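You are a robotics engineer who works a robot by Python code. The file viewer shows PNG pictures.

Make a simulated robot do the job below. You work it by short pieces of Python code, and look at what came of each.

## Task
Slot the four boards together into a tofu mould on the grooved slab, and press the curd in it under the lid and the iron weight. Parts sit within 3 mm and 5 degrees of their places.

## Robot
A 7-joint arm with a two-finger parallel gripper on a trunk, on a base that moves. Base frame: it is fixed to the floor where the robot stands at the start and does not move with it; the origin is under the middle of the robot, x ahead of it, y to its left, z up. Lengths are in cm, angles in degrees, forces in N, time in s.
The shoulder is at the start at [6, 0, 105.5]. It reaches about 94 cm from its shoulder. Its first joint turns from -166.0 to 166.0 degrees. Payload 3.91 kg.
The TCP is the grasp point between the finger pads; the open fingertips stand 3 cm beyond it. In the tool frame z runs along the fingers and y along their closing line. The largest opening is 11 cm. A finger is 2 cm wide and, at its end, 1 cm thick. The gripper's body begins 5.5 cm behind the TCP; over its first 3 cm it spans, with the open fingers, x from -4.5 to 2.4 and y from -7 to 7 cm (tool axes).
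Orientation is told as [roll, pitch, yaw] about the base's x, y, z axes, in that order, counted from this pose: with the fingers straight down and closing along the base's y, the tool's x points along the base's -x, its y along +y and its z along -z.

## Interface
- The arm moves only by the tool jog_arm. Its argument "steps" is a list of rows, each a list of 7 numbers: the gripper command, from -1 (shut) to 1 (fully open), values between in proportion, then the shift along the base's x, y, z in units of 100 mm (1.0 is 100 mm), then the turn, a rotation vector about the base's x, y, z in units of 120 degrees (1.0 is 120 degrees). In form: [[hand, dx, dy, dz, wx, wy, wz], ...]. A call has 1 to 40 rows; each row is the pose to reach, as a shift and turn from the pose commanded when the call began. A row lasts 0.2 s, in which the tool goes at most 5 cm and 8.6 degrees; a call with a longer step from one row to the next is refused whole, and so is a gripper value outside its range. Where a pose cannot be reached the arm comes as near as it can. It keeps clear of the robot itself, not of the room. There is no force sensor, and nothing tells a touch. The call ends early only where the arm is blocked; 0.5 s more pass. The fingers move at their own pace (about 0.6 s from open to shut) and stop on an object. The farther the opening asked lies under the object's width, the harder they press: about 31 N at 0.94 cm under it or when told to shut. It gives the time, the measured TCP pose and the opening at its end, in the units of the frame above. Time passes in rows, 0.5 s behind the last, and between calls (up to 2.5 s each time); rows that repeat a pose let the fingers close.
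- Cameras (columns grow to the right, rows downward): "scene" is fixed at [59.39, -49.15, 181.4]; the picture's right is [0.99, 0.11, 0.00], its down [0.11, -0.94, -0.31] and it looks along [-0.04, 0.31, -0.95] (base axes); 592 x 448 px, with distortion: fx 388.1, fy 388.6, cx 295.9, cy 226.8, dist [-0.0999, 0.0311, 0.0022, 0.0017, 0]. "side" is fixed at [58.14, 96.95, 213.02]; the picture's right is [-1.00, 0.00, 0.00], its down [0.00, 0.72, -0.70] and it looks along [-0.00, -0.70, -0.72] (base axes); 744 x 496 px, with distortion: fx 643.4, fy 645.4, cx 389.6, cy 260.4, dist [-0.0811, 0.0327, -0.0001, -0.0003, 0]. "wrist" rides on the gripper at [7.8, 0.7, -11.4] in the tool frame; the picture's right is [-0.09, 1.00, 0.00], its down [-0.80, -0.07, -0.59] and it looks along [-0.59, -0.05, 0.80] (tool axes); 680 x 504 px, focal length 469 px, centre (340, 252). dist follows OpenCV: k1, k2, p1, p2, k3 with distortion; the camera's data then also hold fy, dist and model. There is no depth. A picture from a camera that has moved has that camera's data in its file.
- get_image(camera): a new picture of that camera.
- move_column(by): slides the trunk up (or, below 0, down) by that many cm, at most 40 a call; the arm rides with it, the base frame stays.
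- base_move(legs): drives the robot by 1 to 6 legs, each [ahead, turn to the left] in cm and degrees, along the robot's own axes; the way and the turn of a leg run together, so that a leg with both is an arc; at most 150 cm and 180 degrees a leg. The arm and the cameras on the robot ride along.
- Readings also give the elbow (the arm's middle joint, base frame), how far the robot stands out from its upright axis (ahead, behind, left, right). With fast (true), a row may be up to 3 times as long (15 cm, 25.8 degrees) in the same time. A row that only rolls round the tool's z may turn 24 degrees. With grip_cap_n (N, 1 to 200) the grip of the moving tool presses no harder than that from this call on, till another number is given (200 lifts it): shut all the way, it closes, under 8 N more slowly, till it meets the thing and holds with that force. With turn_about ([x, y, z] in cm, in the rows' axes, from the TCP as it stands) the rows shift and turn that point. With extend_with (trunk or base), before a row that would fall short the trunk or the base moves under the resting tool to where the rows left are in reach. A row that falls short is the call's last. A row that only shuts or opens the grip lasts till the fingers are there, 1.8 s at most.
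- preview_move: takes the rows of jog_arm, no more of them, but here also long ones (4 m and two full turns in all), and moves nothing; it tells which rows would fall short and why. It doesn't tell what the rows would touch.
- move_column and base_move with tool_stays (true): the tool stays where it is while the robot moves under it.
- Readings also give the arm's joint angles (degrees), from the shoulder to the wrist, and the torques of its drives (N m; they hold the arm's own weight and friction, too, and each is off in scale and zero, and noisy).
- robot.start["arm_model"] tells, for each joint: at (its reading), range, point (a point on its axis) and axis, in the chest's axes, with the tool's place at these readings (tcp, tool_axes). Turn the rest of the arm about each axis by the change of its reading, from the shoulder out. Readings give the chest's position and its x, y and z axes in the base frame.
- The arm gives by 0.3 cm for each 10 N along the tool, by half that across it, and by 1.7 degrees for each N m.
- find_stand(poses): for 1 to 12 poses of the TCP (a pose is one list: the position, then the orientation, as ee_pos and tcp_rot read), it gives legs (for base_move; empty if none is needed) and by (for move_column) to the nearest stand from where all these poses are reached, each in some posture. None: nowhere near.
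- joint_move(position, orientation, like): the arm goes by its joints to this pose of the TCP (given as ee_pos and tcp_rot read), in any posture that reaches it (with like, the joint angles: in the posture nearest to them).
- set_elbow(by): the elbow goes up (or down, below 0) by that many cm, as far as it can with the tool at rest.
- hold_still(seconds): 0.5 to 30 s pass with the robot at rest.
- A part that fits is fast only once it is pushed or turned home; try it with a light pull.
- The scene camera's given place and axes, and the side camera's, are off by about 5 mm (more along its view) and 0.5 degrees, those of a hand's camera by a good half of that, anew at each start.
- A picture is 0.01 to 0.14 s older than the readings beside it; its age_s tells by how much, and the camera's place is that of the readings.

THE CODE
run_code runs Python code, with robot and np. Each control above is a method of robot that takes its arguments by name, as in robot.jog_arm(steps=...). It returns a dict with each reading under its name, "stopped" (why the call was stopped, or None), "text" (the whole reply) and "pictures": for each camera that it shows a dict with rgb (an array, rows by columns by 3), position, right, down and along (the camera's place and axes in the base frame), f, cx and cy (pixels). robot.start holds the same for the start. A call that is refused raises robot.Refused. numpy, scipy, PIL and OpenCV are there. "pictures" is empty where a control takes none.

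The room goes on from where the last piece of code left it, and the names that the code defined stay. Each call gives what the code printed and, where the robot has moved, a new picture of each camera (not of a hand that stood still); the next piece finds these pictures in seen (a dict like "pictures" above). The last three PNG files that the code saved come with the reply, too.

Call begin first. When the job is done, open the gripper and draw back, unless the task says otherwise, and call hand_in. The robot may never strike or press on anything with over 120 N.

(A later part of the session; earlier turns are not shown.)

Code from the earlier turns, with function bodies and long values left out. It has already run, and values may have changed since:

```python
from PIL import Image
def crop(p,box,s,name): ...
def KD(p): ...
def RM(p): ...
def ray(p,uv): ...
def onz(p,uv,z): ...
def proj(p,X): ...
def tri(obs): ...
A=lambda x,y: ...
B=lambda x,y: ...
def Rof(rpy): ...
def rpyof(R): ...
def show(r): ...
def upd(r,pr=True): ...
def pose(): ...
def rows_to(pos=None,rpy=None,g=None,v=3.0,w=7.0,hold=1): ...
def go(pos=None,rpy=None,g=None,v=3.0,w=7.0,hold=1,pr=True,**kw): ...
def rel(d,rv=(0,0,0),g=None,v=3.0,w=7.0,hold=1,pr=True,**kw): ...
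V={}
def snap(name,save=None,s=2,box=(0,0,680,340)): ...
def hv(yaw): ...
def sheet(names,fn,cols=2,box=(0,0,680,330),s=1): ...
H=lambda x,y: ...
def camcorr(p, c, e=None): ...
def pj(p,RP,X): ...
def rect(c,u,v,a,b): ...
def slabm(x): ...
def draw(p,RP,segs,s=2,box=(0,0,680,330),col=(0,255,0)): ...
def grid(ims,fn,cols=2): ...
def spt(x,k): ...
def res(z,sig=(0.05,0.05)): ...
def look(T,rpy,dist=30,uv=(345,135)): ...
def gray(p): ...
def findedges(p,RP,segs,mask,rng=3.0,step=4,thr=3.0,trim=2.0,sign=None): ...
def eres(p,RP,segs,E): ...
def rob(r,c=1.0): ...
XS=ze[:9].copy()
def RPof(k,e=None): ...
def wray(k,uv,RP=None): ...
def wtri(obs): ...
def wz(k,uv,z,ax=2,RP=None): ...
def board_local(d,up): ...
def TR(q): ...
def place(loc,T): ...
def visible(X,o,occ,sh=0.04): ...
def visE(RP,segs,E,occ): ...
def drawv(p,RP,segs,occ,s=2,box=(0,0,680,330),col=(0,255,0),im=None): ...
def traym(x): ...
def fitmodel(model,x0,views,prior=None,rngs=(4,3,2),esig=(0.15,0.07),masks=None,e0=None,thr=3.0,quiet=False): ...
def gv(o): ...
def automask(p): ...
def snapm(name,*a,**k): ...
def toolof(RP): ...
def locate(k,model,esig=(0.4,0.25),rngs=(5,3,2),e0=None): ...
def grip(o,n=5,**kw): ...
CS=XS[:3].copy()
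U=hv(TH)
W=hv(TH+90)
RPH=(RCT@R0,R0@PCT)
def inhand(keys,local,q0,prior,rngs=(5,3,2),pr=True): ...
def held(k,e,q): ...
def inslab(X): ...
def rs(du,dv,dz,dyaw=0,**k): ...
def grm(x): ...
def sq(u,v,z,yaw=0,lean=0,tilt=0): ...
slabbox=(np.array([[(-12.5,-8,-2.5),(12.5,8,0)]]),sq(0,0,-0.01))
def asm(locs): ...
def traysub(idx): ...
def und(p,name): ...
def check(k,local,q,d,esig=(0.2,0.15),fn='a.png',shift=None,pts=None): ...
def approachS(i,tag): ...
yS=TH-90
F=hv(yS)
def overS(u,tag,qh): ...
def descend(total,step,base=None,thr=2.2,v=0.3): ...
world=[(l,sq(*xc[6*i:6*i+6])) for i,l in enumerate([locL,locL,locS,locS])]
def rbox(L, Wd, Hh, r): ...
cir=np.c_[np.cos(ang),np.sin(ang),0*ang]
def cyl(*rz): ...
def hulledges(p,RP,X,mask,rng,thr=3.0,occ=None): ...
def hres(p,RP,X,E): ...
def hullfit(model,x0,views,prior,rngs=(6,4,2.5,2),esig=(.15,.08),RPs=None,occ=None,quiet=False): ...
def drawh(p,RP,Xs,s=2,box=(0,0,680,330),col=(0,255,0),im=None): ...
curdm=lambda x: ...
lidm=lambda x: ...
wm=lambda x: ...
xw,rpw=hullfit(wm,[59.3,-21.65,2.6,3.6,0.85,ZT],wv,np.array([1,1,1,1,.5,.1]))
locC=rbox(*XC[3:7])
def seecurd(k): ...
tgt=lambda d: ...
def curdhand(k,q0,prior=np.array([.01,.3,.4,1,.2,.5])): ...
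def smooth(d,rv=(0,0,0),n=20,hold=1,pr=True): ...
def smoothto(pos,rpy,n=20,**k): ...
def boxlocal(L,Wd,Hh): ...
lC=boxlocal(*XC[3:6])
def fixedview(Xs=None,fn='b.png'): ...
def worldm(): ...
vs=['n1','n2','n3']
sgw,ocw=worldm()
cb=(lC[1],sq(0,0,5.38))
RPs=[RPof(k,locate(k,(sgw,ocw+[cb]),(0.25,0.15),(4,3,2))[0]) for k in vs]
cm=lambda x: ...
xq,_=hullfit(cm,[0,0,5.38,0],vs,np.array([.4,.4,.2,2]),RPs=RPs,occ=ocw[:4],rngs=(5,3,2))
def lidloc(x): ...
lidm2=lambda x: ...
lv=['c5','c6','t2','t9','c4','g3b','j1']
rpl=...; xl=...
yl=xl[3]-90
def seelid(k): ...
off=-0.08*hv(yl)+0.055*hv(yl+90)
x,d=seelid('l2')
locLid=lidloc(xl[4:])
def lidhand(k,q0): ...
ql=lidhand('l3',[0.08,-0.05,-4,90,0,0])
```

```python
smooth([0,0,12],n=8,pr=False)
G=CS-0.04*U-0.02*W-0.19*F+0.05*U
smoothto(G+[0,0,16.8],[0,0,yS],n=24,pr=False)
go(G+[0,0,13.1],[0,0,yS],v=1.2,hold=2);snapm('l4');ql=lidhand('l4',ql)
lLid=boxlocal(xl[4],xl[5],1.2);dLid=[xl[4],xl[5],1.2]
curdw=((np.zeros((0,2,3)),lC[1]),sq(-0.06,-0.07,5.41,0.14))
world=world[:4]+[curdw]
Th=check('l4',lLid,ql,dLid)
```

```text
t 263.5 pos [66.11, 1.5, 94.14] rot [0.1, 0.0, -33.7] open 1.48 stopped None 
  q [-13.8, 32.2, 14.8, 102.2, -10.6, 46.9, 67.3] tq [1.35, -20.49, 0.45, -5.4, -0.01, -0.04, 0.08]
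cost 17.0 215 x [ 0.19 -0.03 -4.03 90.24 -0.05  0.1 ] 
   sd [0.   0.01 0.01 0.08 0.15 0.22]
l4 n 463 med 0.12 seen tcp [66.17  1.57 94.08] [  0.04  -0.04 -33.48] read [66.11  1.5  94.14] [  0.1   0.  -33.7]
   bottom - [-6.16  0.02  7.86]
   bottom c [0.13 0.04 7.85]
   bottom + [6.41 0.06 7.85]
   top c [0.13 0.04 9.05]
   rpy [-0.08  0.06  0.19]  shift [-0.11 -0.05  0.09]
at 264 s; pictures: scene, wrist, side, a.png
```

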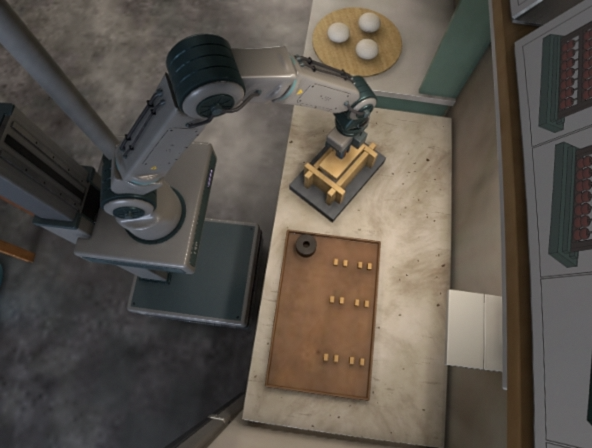

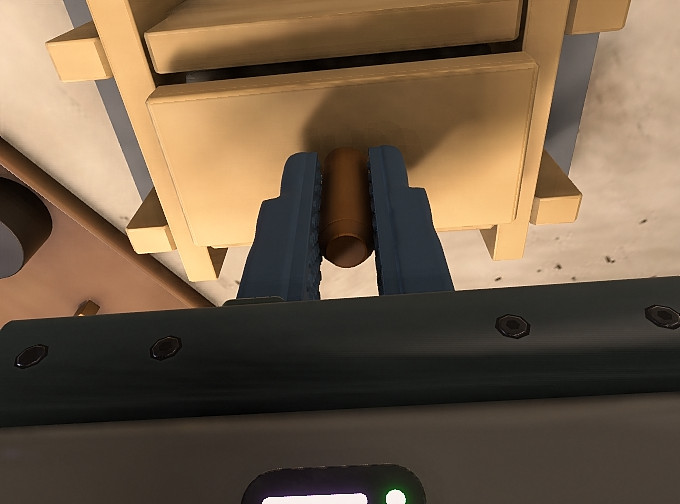

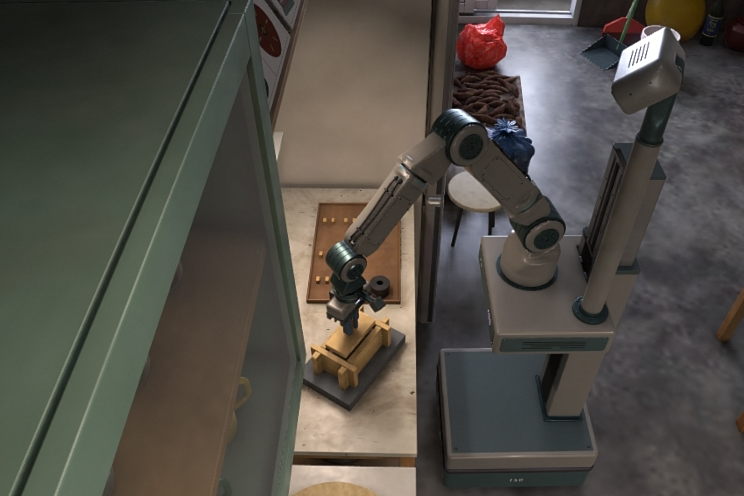

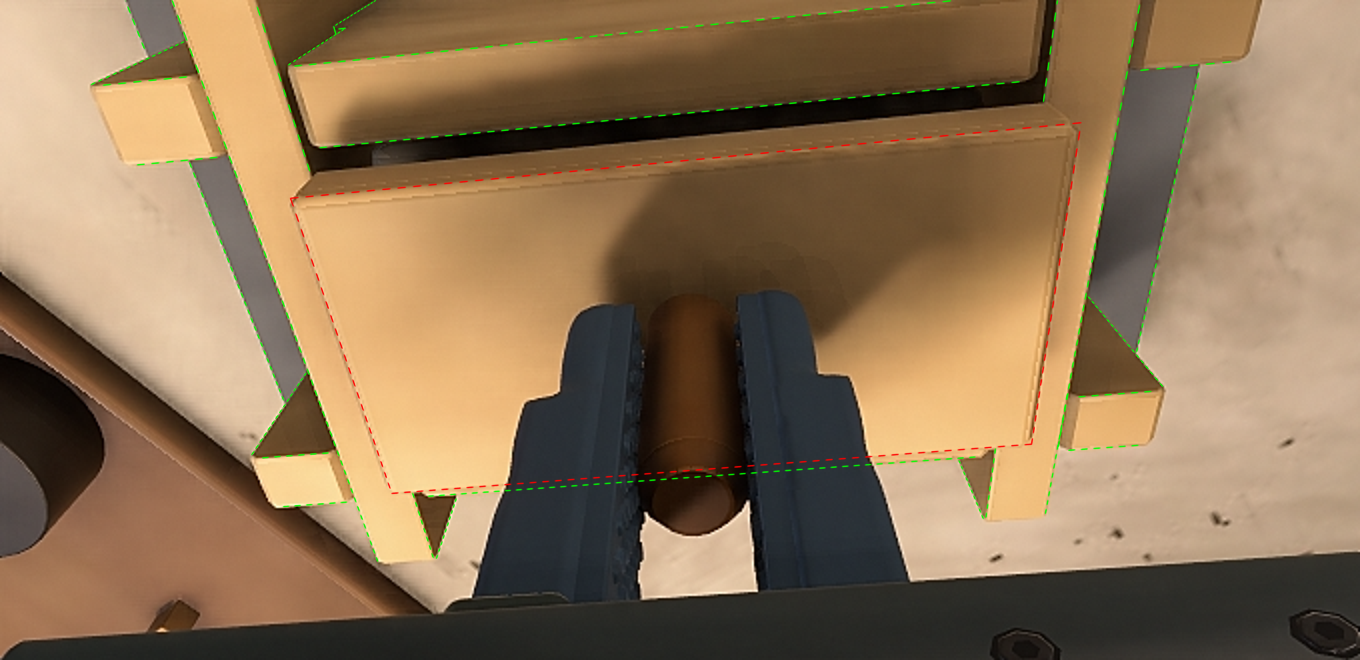

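```python
ql=np.array([0.19,-0.045,-3.99,90.0,0.0,0.2])
rs(-0.15,-0.06,0,hold=1,pr=False)
rs(0,0,-0.6,v=0.3,hold=2);snapm('l5');Th=check('l5',lLid,ql,dLid,fn=None)
b=inslab(Th[1]);rs(-0.04-b[0],-0.02-b[1],0,hold=1,pr=False)
ok=descend(1.2,0.4,-20.6,thr=2.0,v=0.2);snapm('l6');Th=check('l6',lLid,ql,dLid)
```

```text
t 264.9 pos [66.11, 1.46, 93.57] rot [0.0, 0.0, -33.7] open 1.48 stopped None 
  q [-13.8, 32.6, 14.6, 102.7, -10.7, 46.1, 67.2] tq [1.58, -20.78, 0.14, -5.76, 0.06, 0.0, 0.12]
l5 n 473 med 0.11 seen tcp [66.13  1.38 93.48] [  0.07  -0.   -33.48] read [66.11  1.46 93.57] [  0.    0.  -33.7]
   bottom - [-6.35 -0.02  7.31]
   bottom c [-0.07 -0.03  7.29]
   bottom + [ 6.22 -0.03  7.28]
   top c [-0.07 -0.03  8.49]
   rpy [-0.    0.13 -0.05]  shift [-0.14 -0.06 -0.08]
down 0.4 [66.12, 1.4, 93.15] [0.0, 0.0, -33.7] tq -20.59 -5.39 -0.08
down 0.8 [66.16, 1.56, 92.69] [0.1, 0.0, -33.7] tq -20.74 -5.5 -0.04
down 1.2 [66.12, 1.47, 92.21] [0.0, 0.0, -33.7] tq -21.51 -5.72 0.07
l6 n 532 med 0.14 seen tcp [66.09  1.45 92.21] [  0.07  -0.01 -33.48] read [66.12  1.47 92.21] [  0.    0.  -33.7]
   bottom - [-6.32  0.04  6.04]
   bottom c [-0.04  0.04  6.02]
   bottom + [6.25 0.03 6.01]
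   top c [-0.03  0.04  7.22]
   rpy [-0.01  0.13 -0.06]  shift [-0.18 -0.06 -0.06]
at 268 s; pictures: scene, wrist, side, a.png
```

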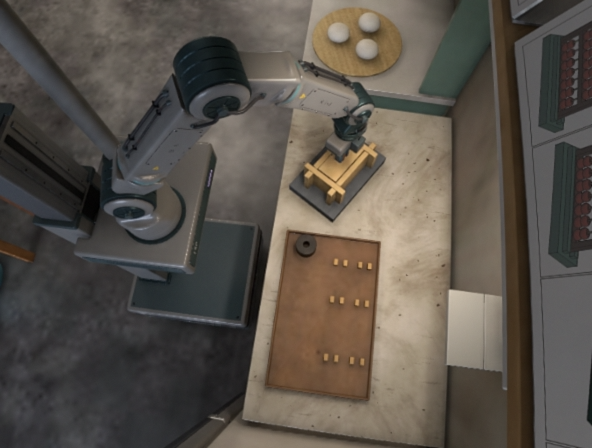

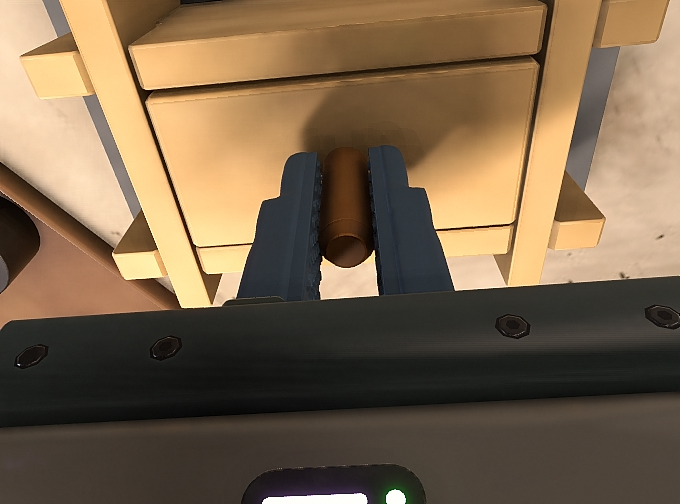

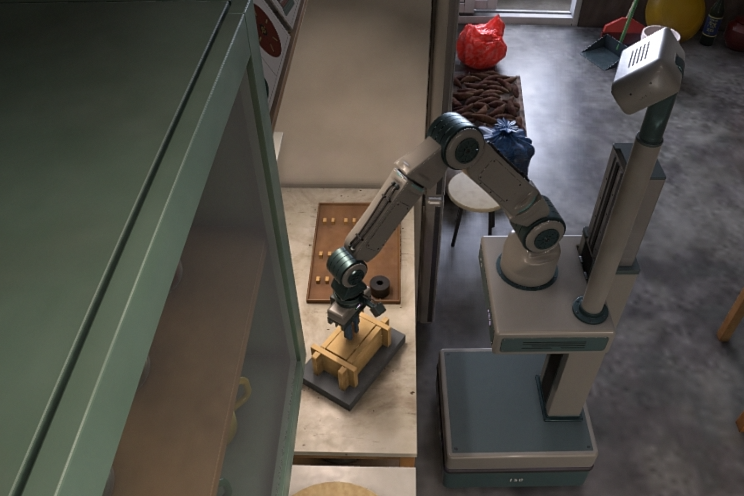

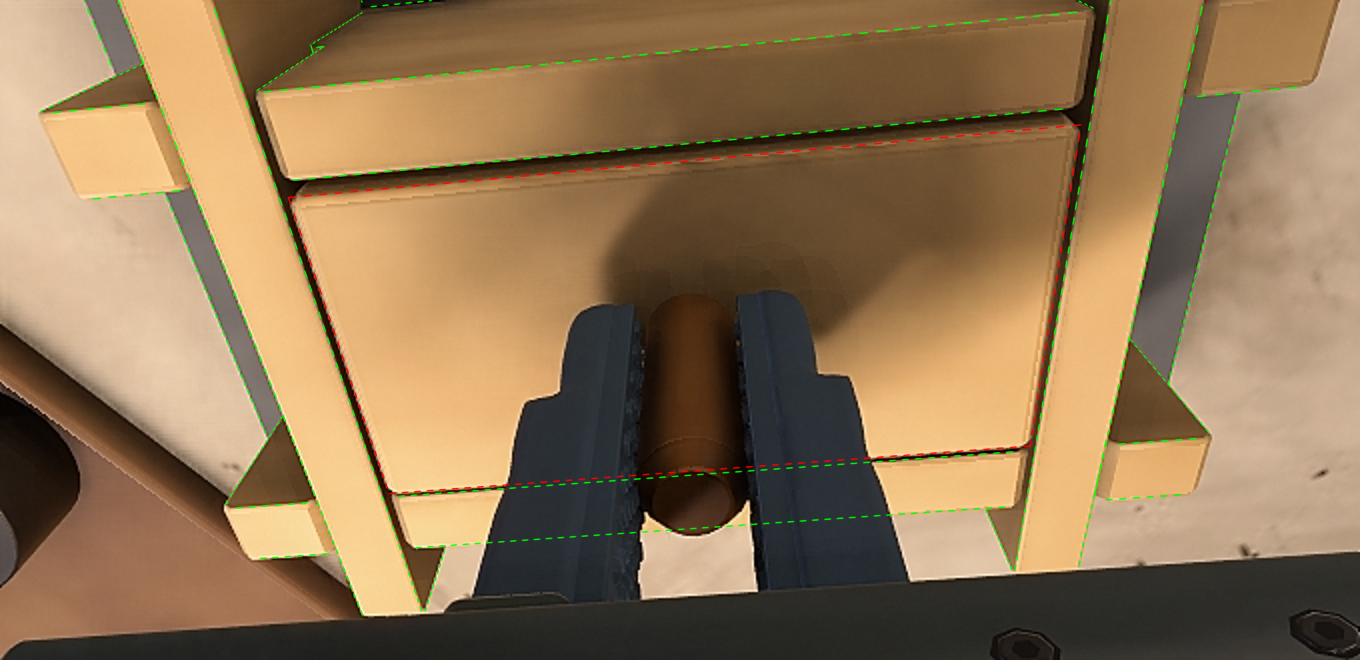

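```python
rs(0,-0.04,0,hold=0,pr=False)
ok=descend(1.0,0.2,-21.0,thr=1.6,v=0.2);snapm('l7');Th=check('l7',lLid,ql,dLid)
```

```text
down 0.2 [65.98, 1.42, 92.07] [0.0, 0.0, -33.7] tq -20.88 -5.98 -0.13
down 0.4 [66.08, 1.41, 91.85] [0.0, 0.0, -33.7] tq -20.61 -5.26 -0.1
down 0.6 [66.15, 1.37, 91.71] [0.0, 0.0, -33.7] tq -20.06 -5.66 -0.14
down 0.8 [66.15, 1.37, 91.7] [0.0, 0.0, -33.7] tq -18.22 -4.44 -0.19
contact
l7 n 580 med 0.13 seen tcp [66.15  1.36 91.7 ] [  0.08  -0.   -33.49] read [66.15  1.37 91.7 ] [  0.    0.  -33.7]
   bottom - [-6.36 -0.05  5.52]
   bottom c [-0.07 -0.06  5.51]
   bottom + [ 6.21 -0.06  5.49]
   top c [-0.07 -0.06  6.71]
   rpy [-0.    0.12 -0.07]  shift [-0.08  0.04 -0.15]
at 271 s; pictures: scene, wrist, side, a.png
```

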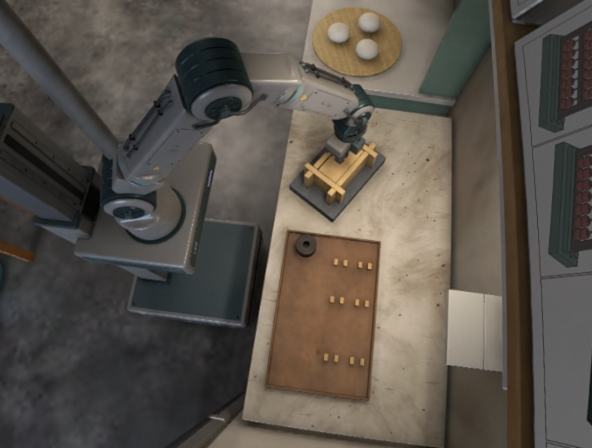

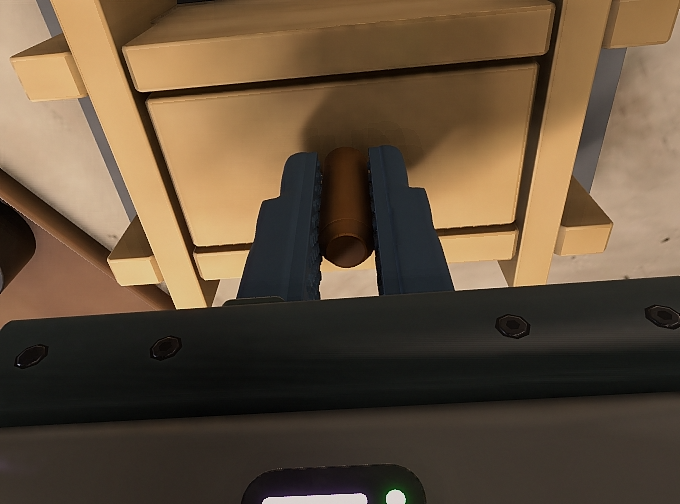

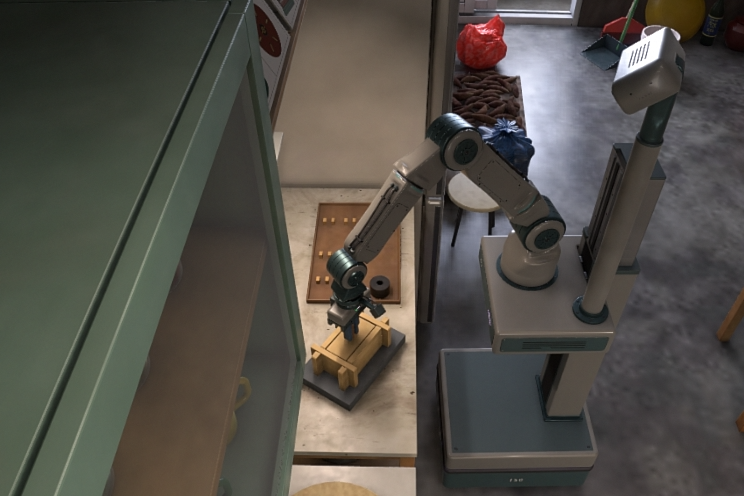

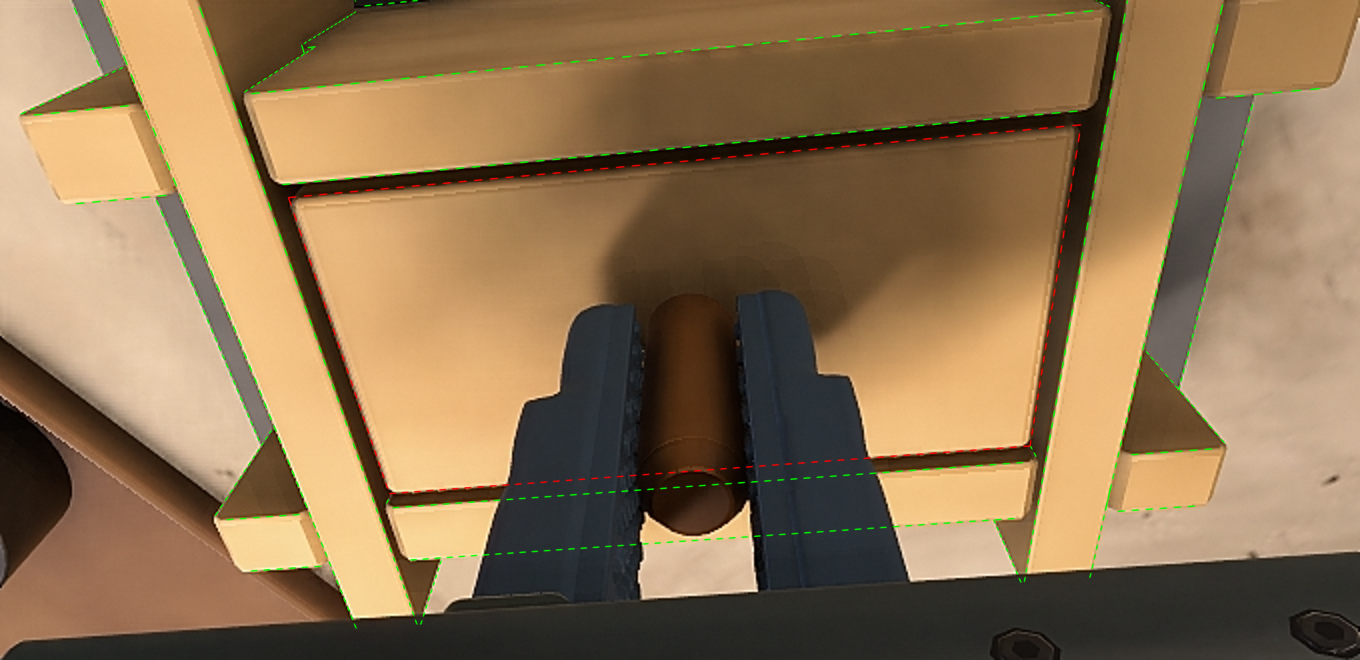

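```python
rs(0,0,0.15,hold=1,pr=False)
grip(4.5,6)
rs(0,0,6.5,v=2,hold=2,pr=False);snapm('o1')
go(CS-3.0*hv(10)+[0,0,18],[0,0,10],g=1,hold=2,pr=False);snapm('o2')
sgw,ocw=worldm();lb=(lLid[1],sq(-0.07,-0.06,6.7))
vs=['o1','o2'];RPs=[RPof(k,locate(k,(sgw,ocw+[lb]),(0.25,0.15),(4,3,2))[0]) for k in vs]
lm=lambda x:[place(X,sq(*x)) for X in locLid]
xlq,_=hullfit(lm,[-0.07,-0.06,6.7,0,0,0],vs,np.array([.2,.2,.15,1,.5,.5]),RPs=RPs,occ=ocw[:4],rngs=(3,2))
grid([drawh(V[k],RPs[i],lm(xlq),1.6,(100,0,600,310),(255,0,0)) for i,k in enumerate(vs)],'a.png')
go([xw[0],xw[1],97],[0,0,yS],g=gv(7.6),pr=False)
go([xw[0],xw[1],88],[0,0,yS],hold=2);snapm('w1')
def seew(k):
    x,_=hullfit(lambda x:wm(np.r_[x[:2],xw[2:5],x[2]]),[xw[0],xw[1],xw[5]],[k],np.array([.3,.3,.15]),RPs=[RPof(k)],rngs=(6,4,2),quiet=True)
    P,R=toolof(RPof(k));d=x+[0,0,xw[3]]-P;print(k,'weight top - tcp',d,'rpy',rpyof(R));return x,d
x,d=seew('w1')
Image.fromarray(drawh(V['w1'],RPof('w1'),wm(np.r_[x[:2],xw[2:5],x[2]]))).save('b.png')
```

```text
t 272.8 pos [66.16, 1.41, 91.66] rot [0.0, 0.1, -33.5] open 4.47 stopped None 
  q [-14.3, 34.4, 14.0, 103.1, -11.3, 43.9, 67.4] tq [1.62, -20.69, 0.57, -5.17, 0.08, 0.01, 0.08]
o1 n 490 med 0.11 seen tcp [66.13  1.46 98.1 ] [  0.04  -0.06 -33.27] read [66.22  1.57 98.09] [  0.    0.1 -33.3]
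o2 n 647 med 0.15 seen tcp [63.18  0.65 99.  ] [ 0.   -0.18  9.94] read [63.22  0.69 99.04] [ 0.  -0.2  9.9]
cost 38.3 459 x [-0.07 -0.1   6.64  0.09  0.01  0.23] 
   sd [0.   0.   0.01 0.05 0.11 0.08]
t 279.6 pos [59.28, -21.66, 87.99] rot [0.2, -0.3, -33.3] open 7.54 stopped None 
  q [11.8, 26.5, 10.9, 127.0, -10.6, 27.1, 40.7] tq [1.11, -17.47, 0.09, -3.19, 0.12, -0.02, 0.13]
w1 weight top - tcp [ 0.02  0.01 -5.7 ] rpy [  0.18  -0.22 -33.31]
at 280 s; pictures: scene, wrist, side, a.png, b.png
```

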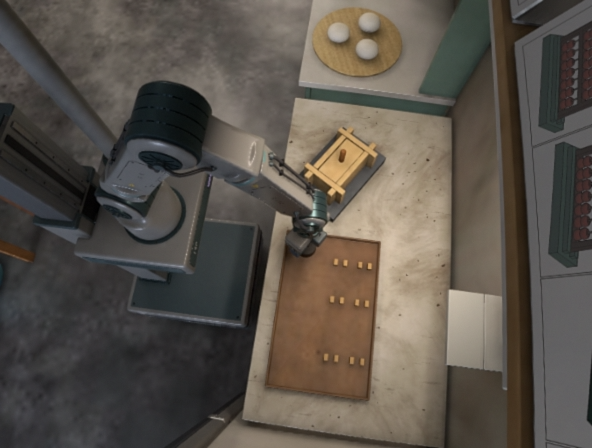

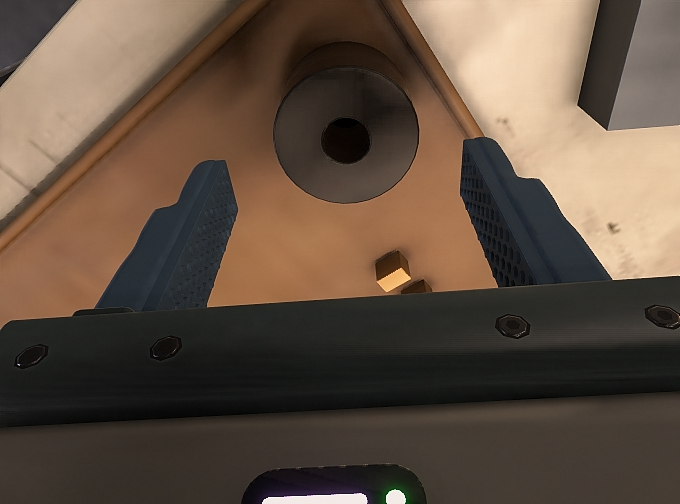

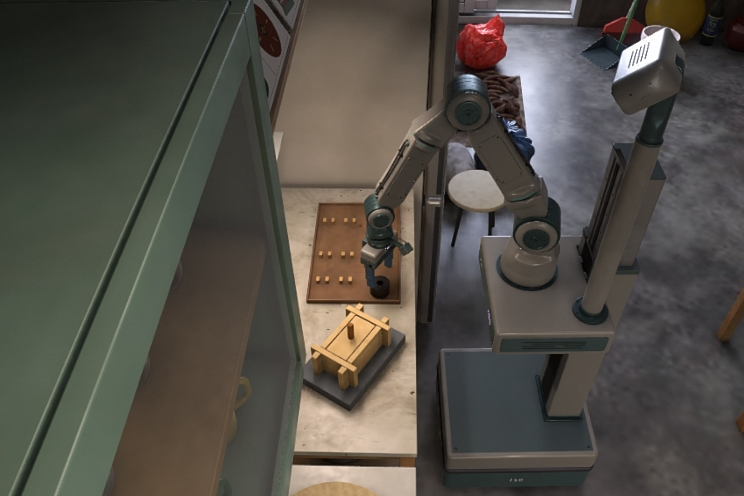

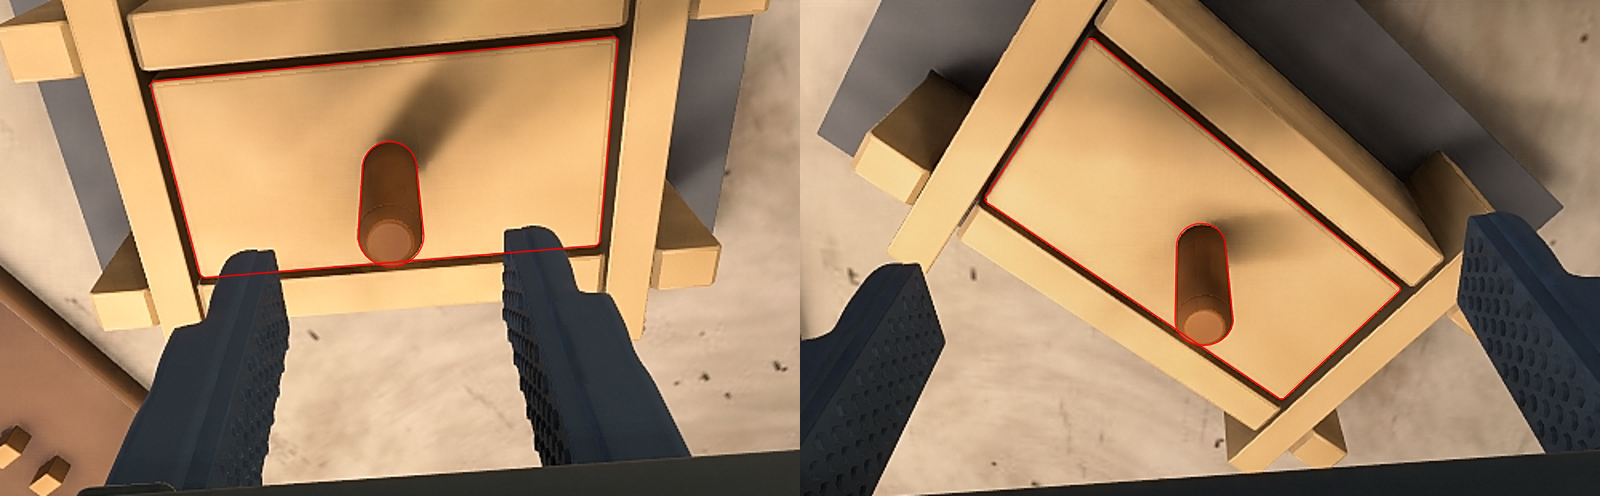

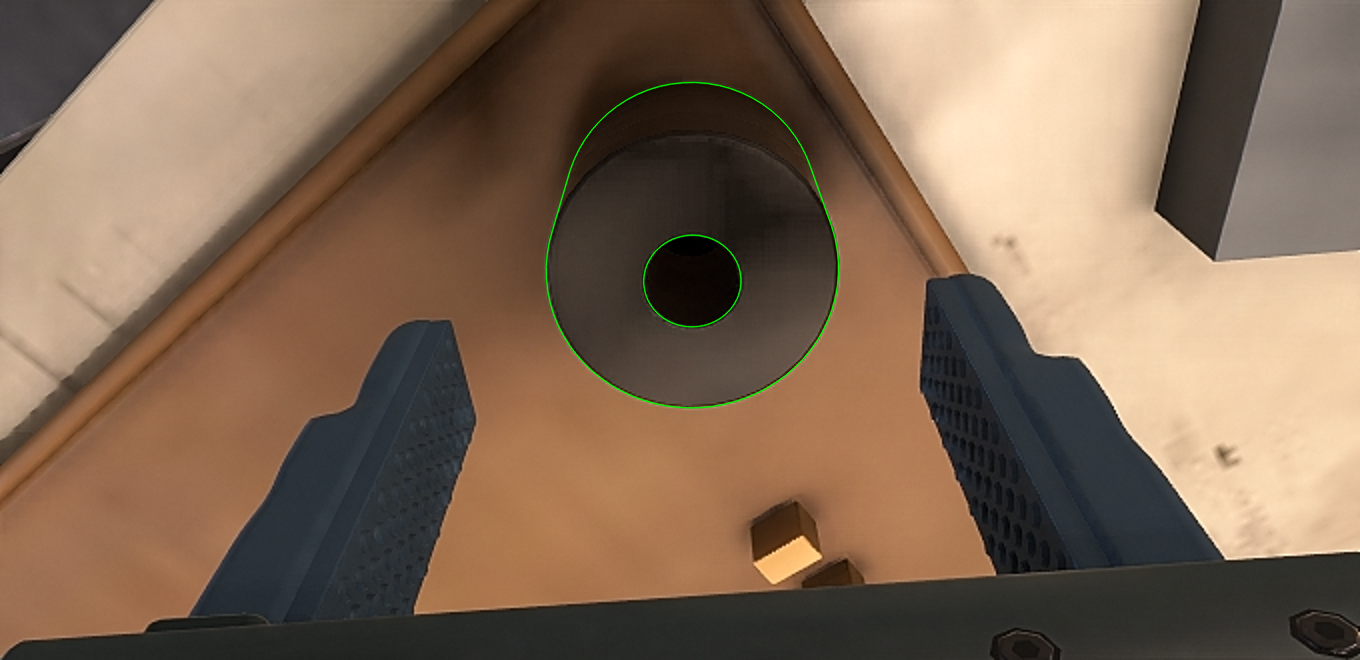

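```python
rel(-0.07*F+0.075*U+np.array([0,0,-4.72]),v=1.0,hold=2);snapm('w2');x,d=seew('w2')
grip(0,10)
rel([0,0,2],v=0.5,hold=2);snapm('w3')
locW=[cyl((xw[2],-xw[3]),(xw[2],0)),cyl((xw[4],0))]
def whand(k,q0):
    x,_=hullfit(lambda q:[place(X,TR([q[0],q[1],q[2],0,q[3],q[4]])) for X in locW],q0,[k],np.array([.3,.3,.3,.3,1]),RPs=[RPH],rngs=(6,4,2));return x
qw=whand('w3',[0.08,-0.05,-0.98,0,0.2])
Image.fromarray(drawh(V['w3'],RPH,[place(X,TR([*qw[:3],0,*qw[3:]])) for X in locW])).save('a.png')
```

```text
t 281.0 pos [59.29, -21.48, 83.05] rot [0.2, -0.3, -33.3] open 7.54 stopped None 
  q [9.1, 33.1, 7.9, 127.2, -12.5, 20.1, 42.5] tq [0.89, -18.02, -0.05, -3.01, 0.04, -0.16, 0.15]
w2 weight top - tcp [ 0.04 -0.02 -1.06] rpy [  0.05  -0.19 -33.35]
t 283.4 pos [59.31, -21.44, 83.05] rot [0.1, -0.2, -33.7] open 5.5 stopped None 
  q [8.9, 33.1, 7.7, 127.2, -12.4, 20.1, 42.8] tq [1.41, -17.84, -0.33, -2.76, 0.09, 0.34, 0.03]
t 284.7 pos [59.21, -21.59, 85.22] rot [0.1, -0.2, -33.7] open 5.5 stopped None 
  q [10.0, 30.2, 8.8, 127.3, -11.4, 22.9, 41.8] tq [1.27, -19.17, 0.13, -3.93, 0.04, -0.06, 0.12]
cost 13.6 154 x [ 0.09 -0.06 -1.06  0.1   0.87] 
   sd [0.01 0.01 0.01 0.16 0.17]
at 285 s; pictures: scene, wrist, side, a.png
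```

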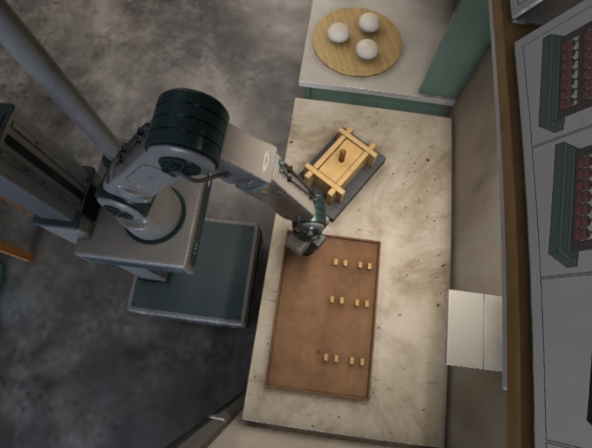

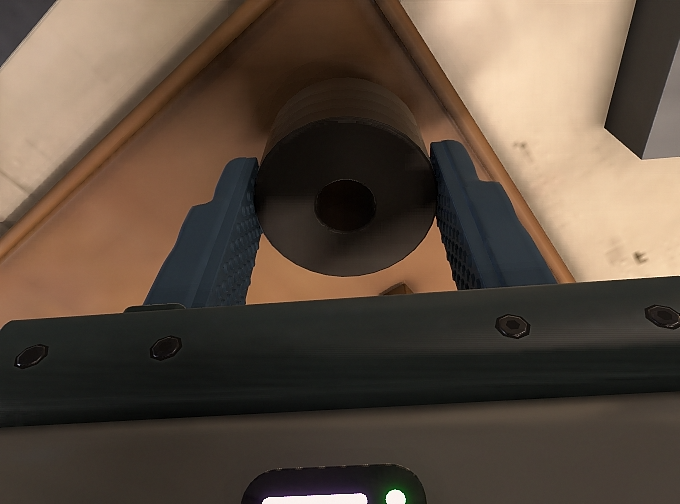

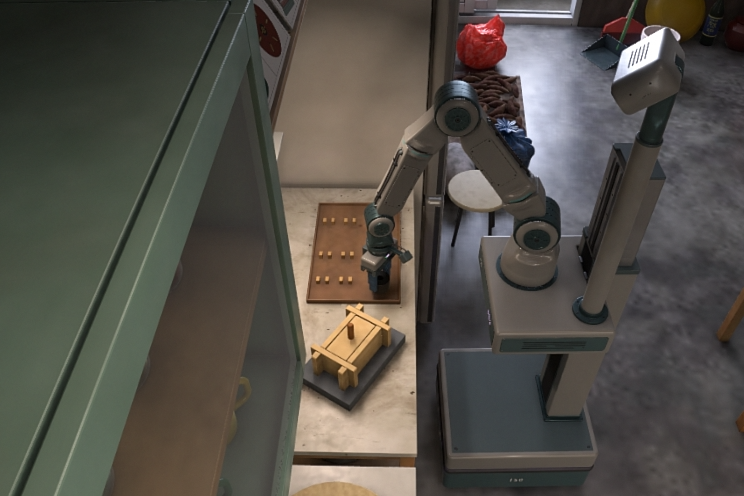

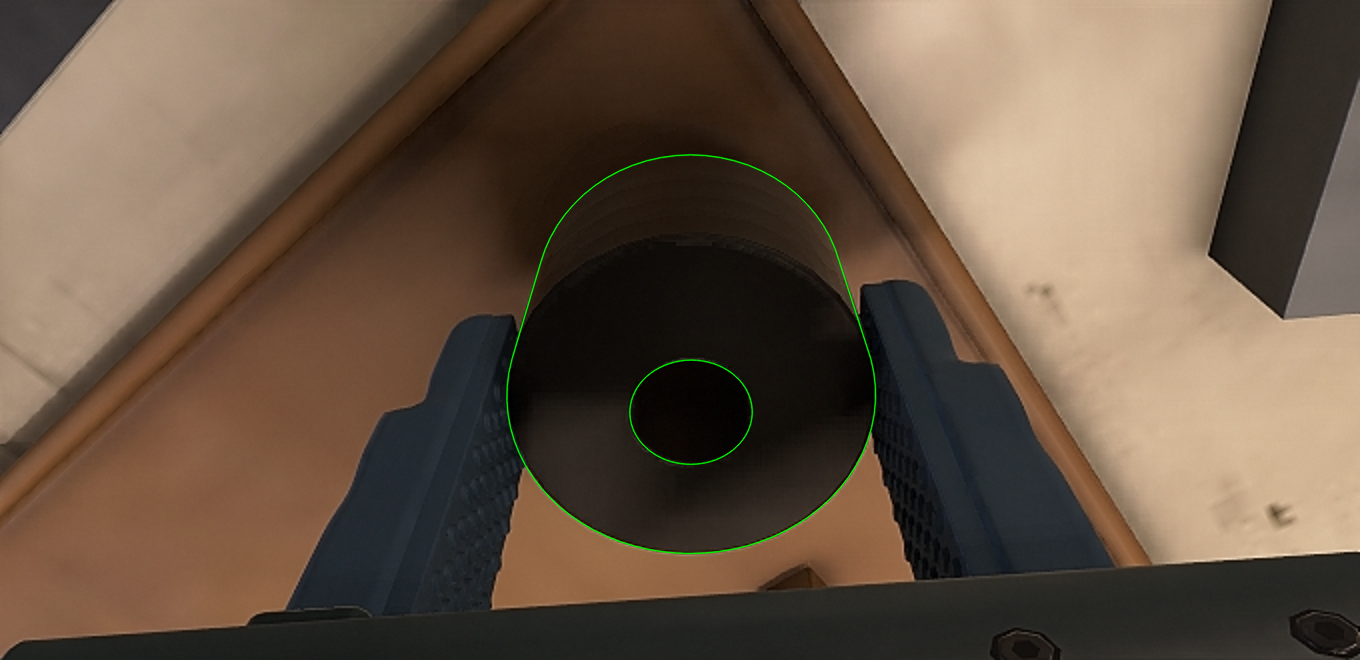

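```python
smooth([0,0,15],n=12,pr=False)
G=CS-0.06*U-0.1*W-0.06*F+0.06*U
smoothto(G+[0,0,19.2],[0,-0.3,yS],n=18,pr=False)
smoothto(G+[0,0,17.2],[0,-0.3,yS],n=4,hold=2);snapm('w4');qw=whand('w4',qw)
lidw=((lLid[0],lLid[1]),sq(*xlq));world=world[:5]+[lidw]
lW=(np.array([[cir[i]*xw[2],cir[i+3]*xw[2]] for i in range(0,69,3)]),np.array([[(-2.77,-2.77,-3.5),(2.77,2.77,0)]]))
wpts=(('hole bottom',(0,0,-3.5)),('hole top',(0,0,0)))
def q6(q): return [*q[:3],0,*q[3:]]
Th=check('w4',lW,q6(qw),[0,0,0],pts=wpts)
print('peg top',inslab(place(np.array([0,0,5.19]),sq(*xlq))))
```

```text
t 292.8 pos [66.35, 1.39, 98.08] rot [0.0, -0.3, -33.2] open 5.5 stopped None 
  q [-10.4, 29.0, 18.9, 100.4, -11.6, 52.4, 67.4] tq [1.46, -22.31, 0.76, -8.15, 0.1, 0.06, 0.11]
cost 15.0 172 x [ 0.09 -0.07 -1.06  0.19  0.75] 
   sd [0.01 0.01 0.01 0.15 0.17]
w4 n 497 med 0.13 seen tcp [66.34  1.29 98.12] [ -0.    -0.21 -33.15] read [66.35  1.39 98.08] [  0.   -0.3 -33.2]
   hole bottom [-0.04 -0.13 12.57]
   hole top [-0.05 -0.16 16.07]
   rpy [  0.19   0.55 -89.73]  shift [-0.06  0.04 -0.04]
peg top [-0.05 -0.1  11.83]
at 293 s; pictures: scene, wrist, side, a.png
```

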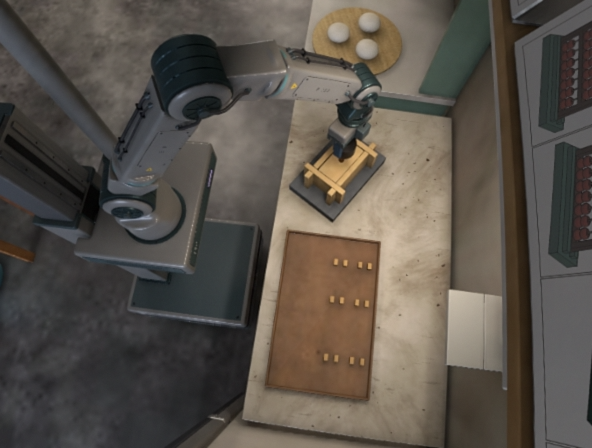

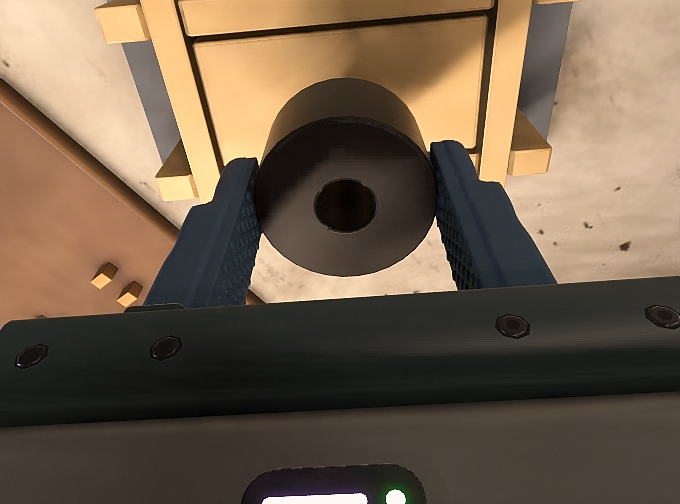

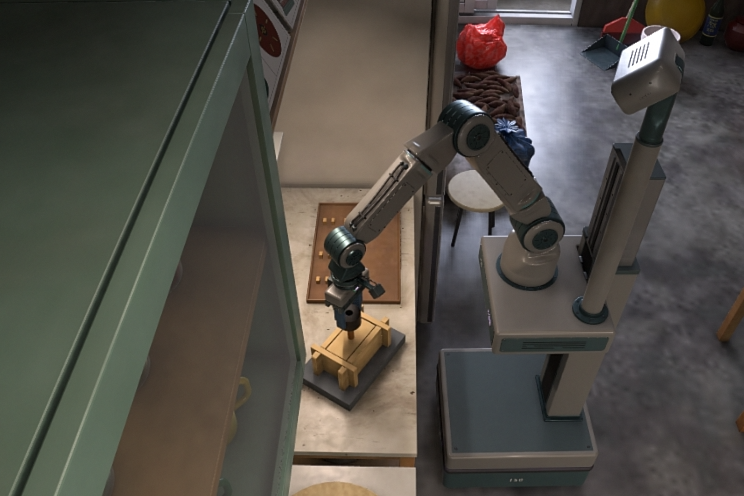

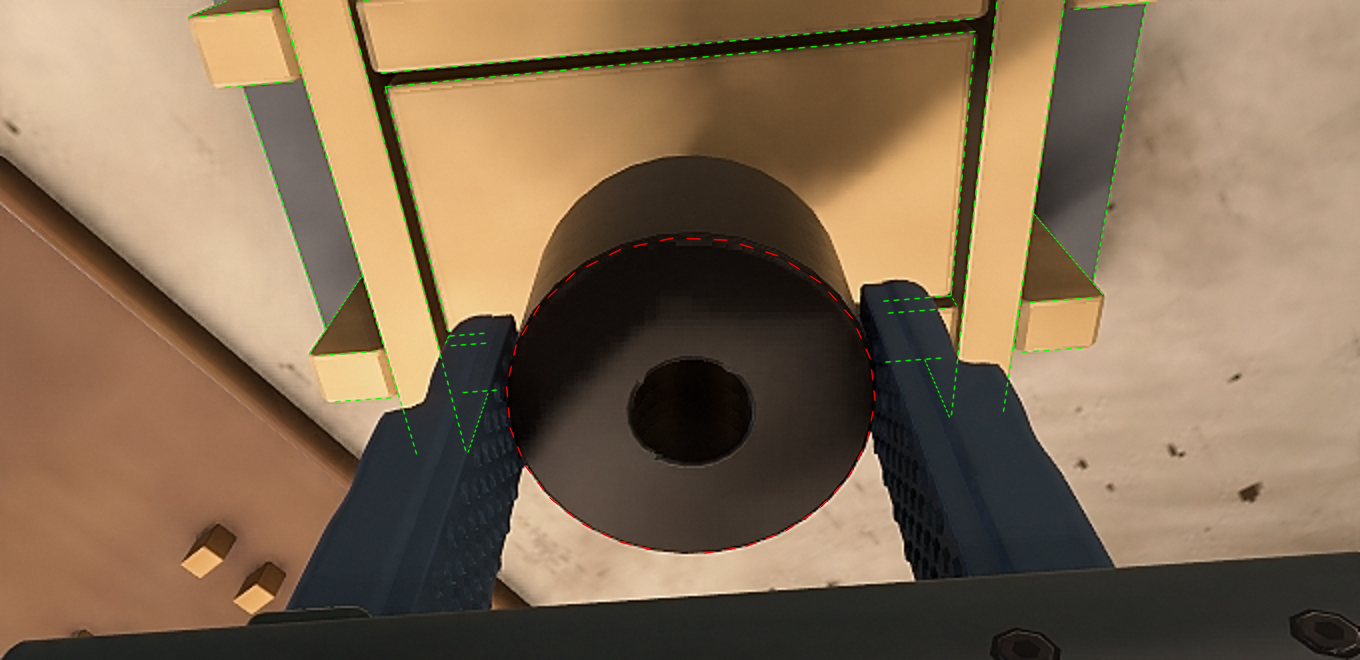

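```python
rs(-0.01,0.04,0,hold=0,pr=False)
ok=descend(2.0,0.4,-22.5,thr=1.8,v=0.2);snapm('w5');Th=check('w5',lW,q6(qw),[0,0,0],pts=wpts,fn=None)
if ok:
    b=inslab(place(np.array([0,0,-2.5]),Th))
    rs(np.clip(-0.06-b[0],-.1,.1),np.clip(-0.1-b[1],-.1,.1),0,hold=0,pr=False)
    ok=descend(3.2,0.8,-23.0,thr=1.8,v=0.3);snapm('w6');Th=check('w6',lW,q6(qw),[0,0,0],pts=wpts)
```

```text
down 0.4 [66.21, 1.37, 97.82] [0.0, -0.3, -33.2] tq -22.13 -7.42 -0.02
down 0.8 [66.27, 1.35, 97.35] [0.0, -0.3, -33.2] tq -22.13 -7.43 -0.09
down 1.2 [66.28, 1.19, 96.94] [0.0, -0.3, -33.2] tq -22.64 -7.5 0.03
down 1.6 [66.29, 1.24, 96.54] [0.0, -0.3, -33.2] tq -22.5 -7.46 -0.08
down 2.0 [66.2, 1.21, 96.17] [0.0, -0.3, -33.2] tq -23.34 -7.46 0.02
w5 n 528 med 0.17 seen tcp [66.27  1.25 96.16] [  0.    -0.24 -33.1 ] read [66.2   1.21 96.17] [  0.   -0.3 -33.2]
   hole bottom [-0.12 -0.09 10.61]
   hole top [-0.13 -0.12 14.11]
   rpy [  0.2    0.51 -89.68]  shift [ 0.02  0.03 -0.04]
down 0.8 [66.28, 1.27, 95.45] [0.0, -0.3, -33.2] tq -22.68 -7.47 -0.09
down 1.6 [66.19, 1.28, 94.61] [0.0, -0.3, -33.2] tq -22.69 -7.46 0.0
down 2.4 [66.23, 1.3, 93.87] [0.0, -0.3, -33.2] tq -23.42 -6.88 -0.06
down 3.2 [66.2, 1.35, 93.02] [0.0, -0.3, -33.2] tq -23.89 -7.04 -0.04
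w6 n 572 med 0.15 seen tcp [66.33  1.32 93.  ] [  0.08  -0.25 -33.13] read [66.2   1.35 93.02] [  0.   -0.3 -33.2]
   hole bottom [-0.02 -0.1   7.45]
   hole top [-0.04 -0.14 10.95]
   rpy [  0.27   0.5  -89.7 ]  shift [-0.14  0.06 -0.04]
at 302 s; pictures: scene, wrist, side, a.png
```

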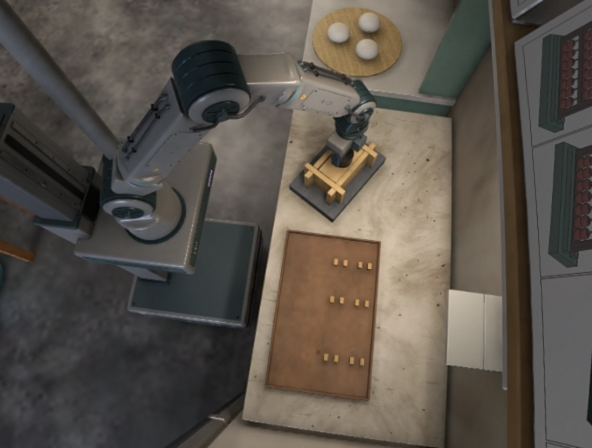

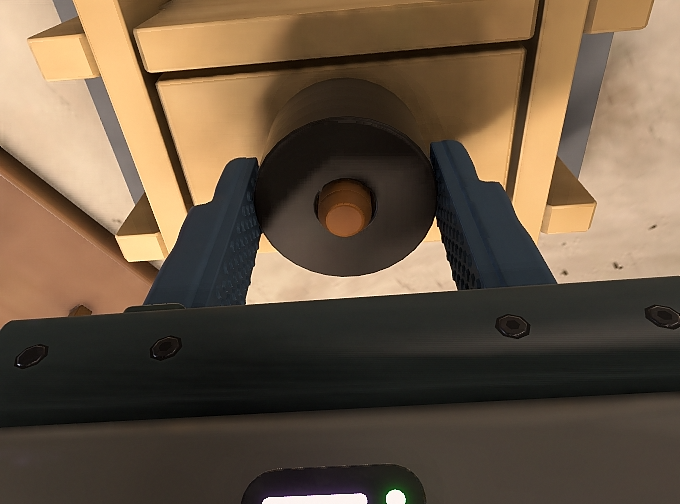

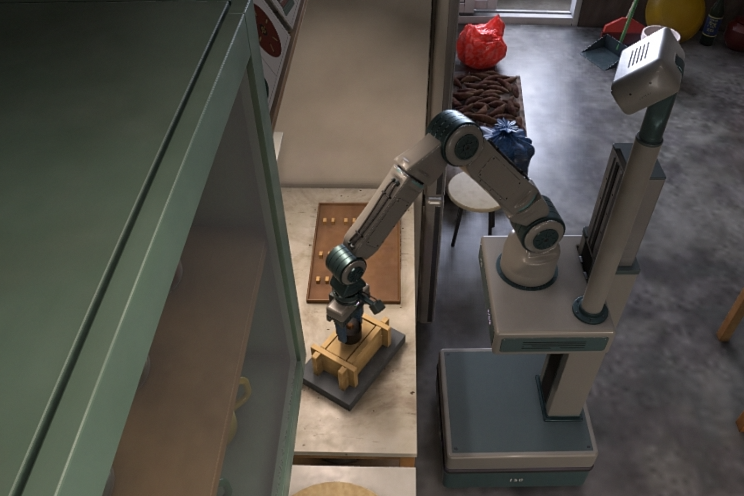

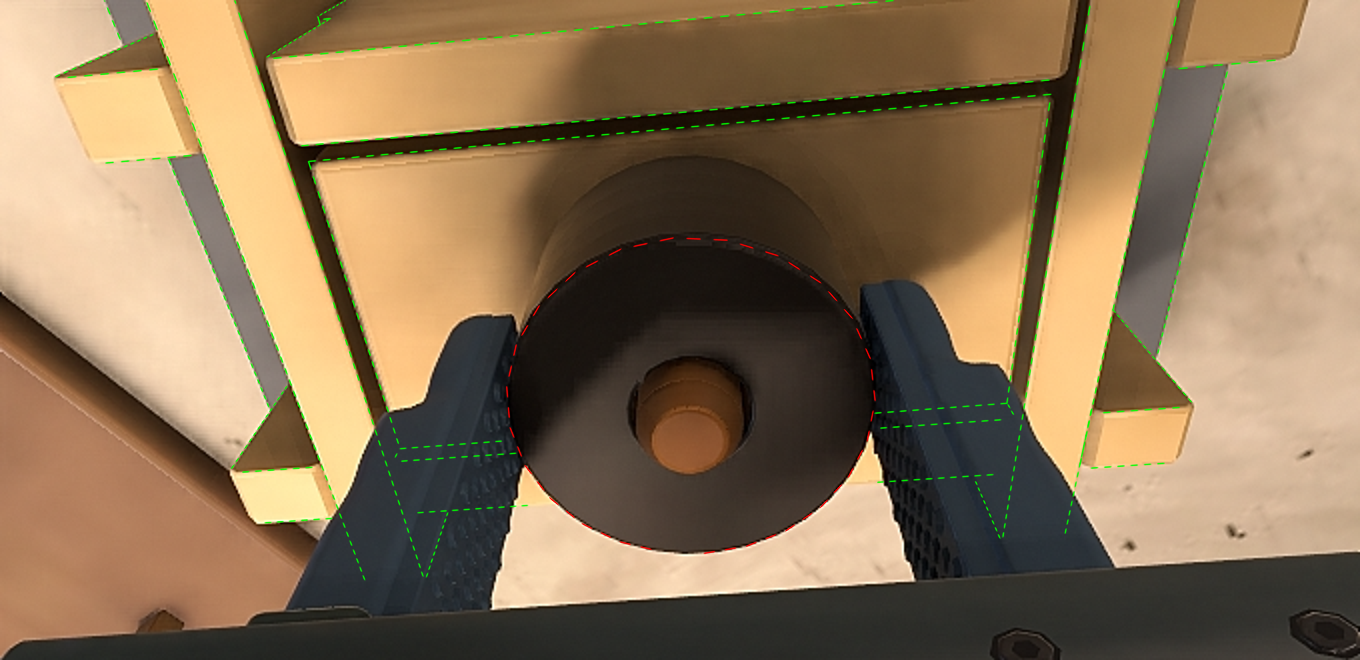

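```python
rs(-0.02,0.04,0,hold=0,pr=False)
ok=descend(1.2,0.2,-23.4,thr=1.8,v=0.2);snapm('w7');Th=check('w7',lW,q6(qw),[0,0,0],pts=wpts)
```

```text
down 0.2 [66.32, 1.27, 92.78] [0.0, -0.3, -33.2] tq -22.98 -7.14 -0.09
down 0.4 [66.28, 1.31, 92.69] [0.0, -0.3, -33.2] tq -23.26 -6.74 0.09
down 0.6 [66.27, 1.35, 92.43] [0.1, -0.3, -33.2] tq -23.13 -6.09 -0.18
down 0.8 [66.25, 1.35, 92.42] [0.3, -0.4, -33.1] tq -20.39 -5.58 0.25
contact
w7 n 590 med 0.16 seen tcp [66.28  1.34 92.41] [  0.22  -0.34 -33.13] read [66.25  1.35 92.42] [  0.3  -0.4 -33.1]
   hole bottom [-0.03 -0.06  6.85]
   hole top [-0.05 -0.08 10.35]
   rpy [  0.42   0.41 -89.7 ]  shift [-0.04 -0.14 -0.06]
at 305 s; pictures: scene, wrist, side, a.png
```

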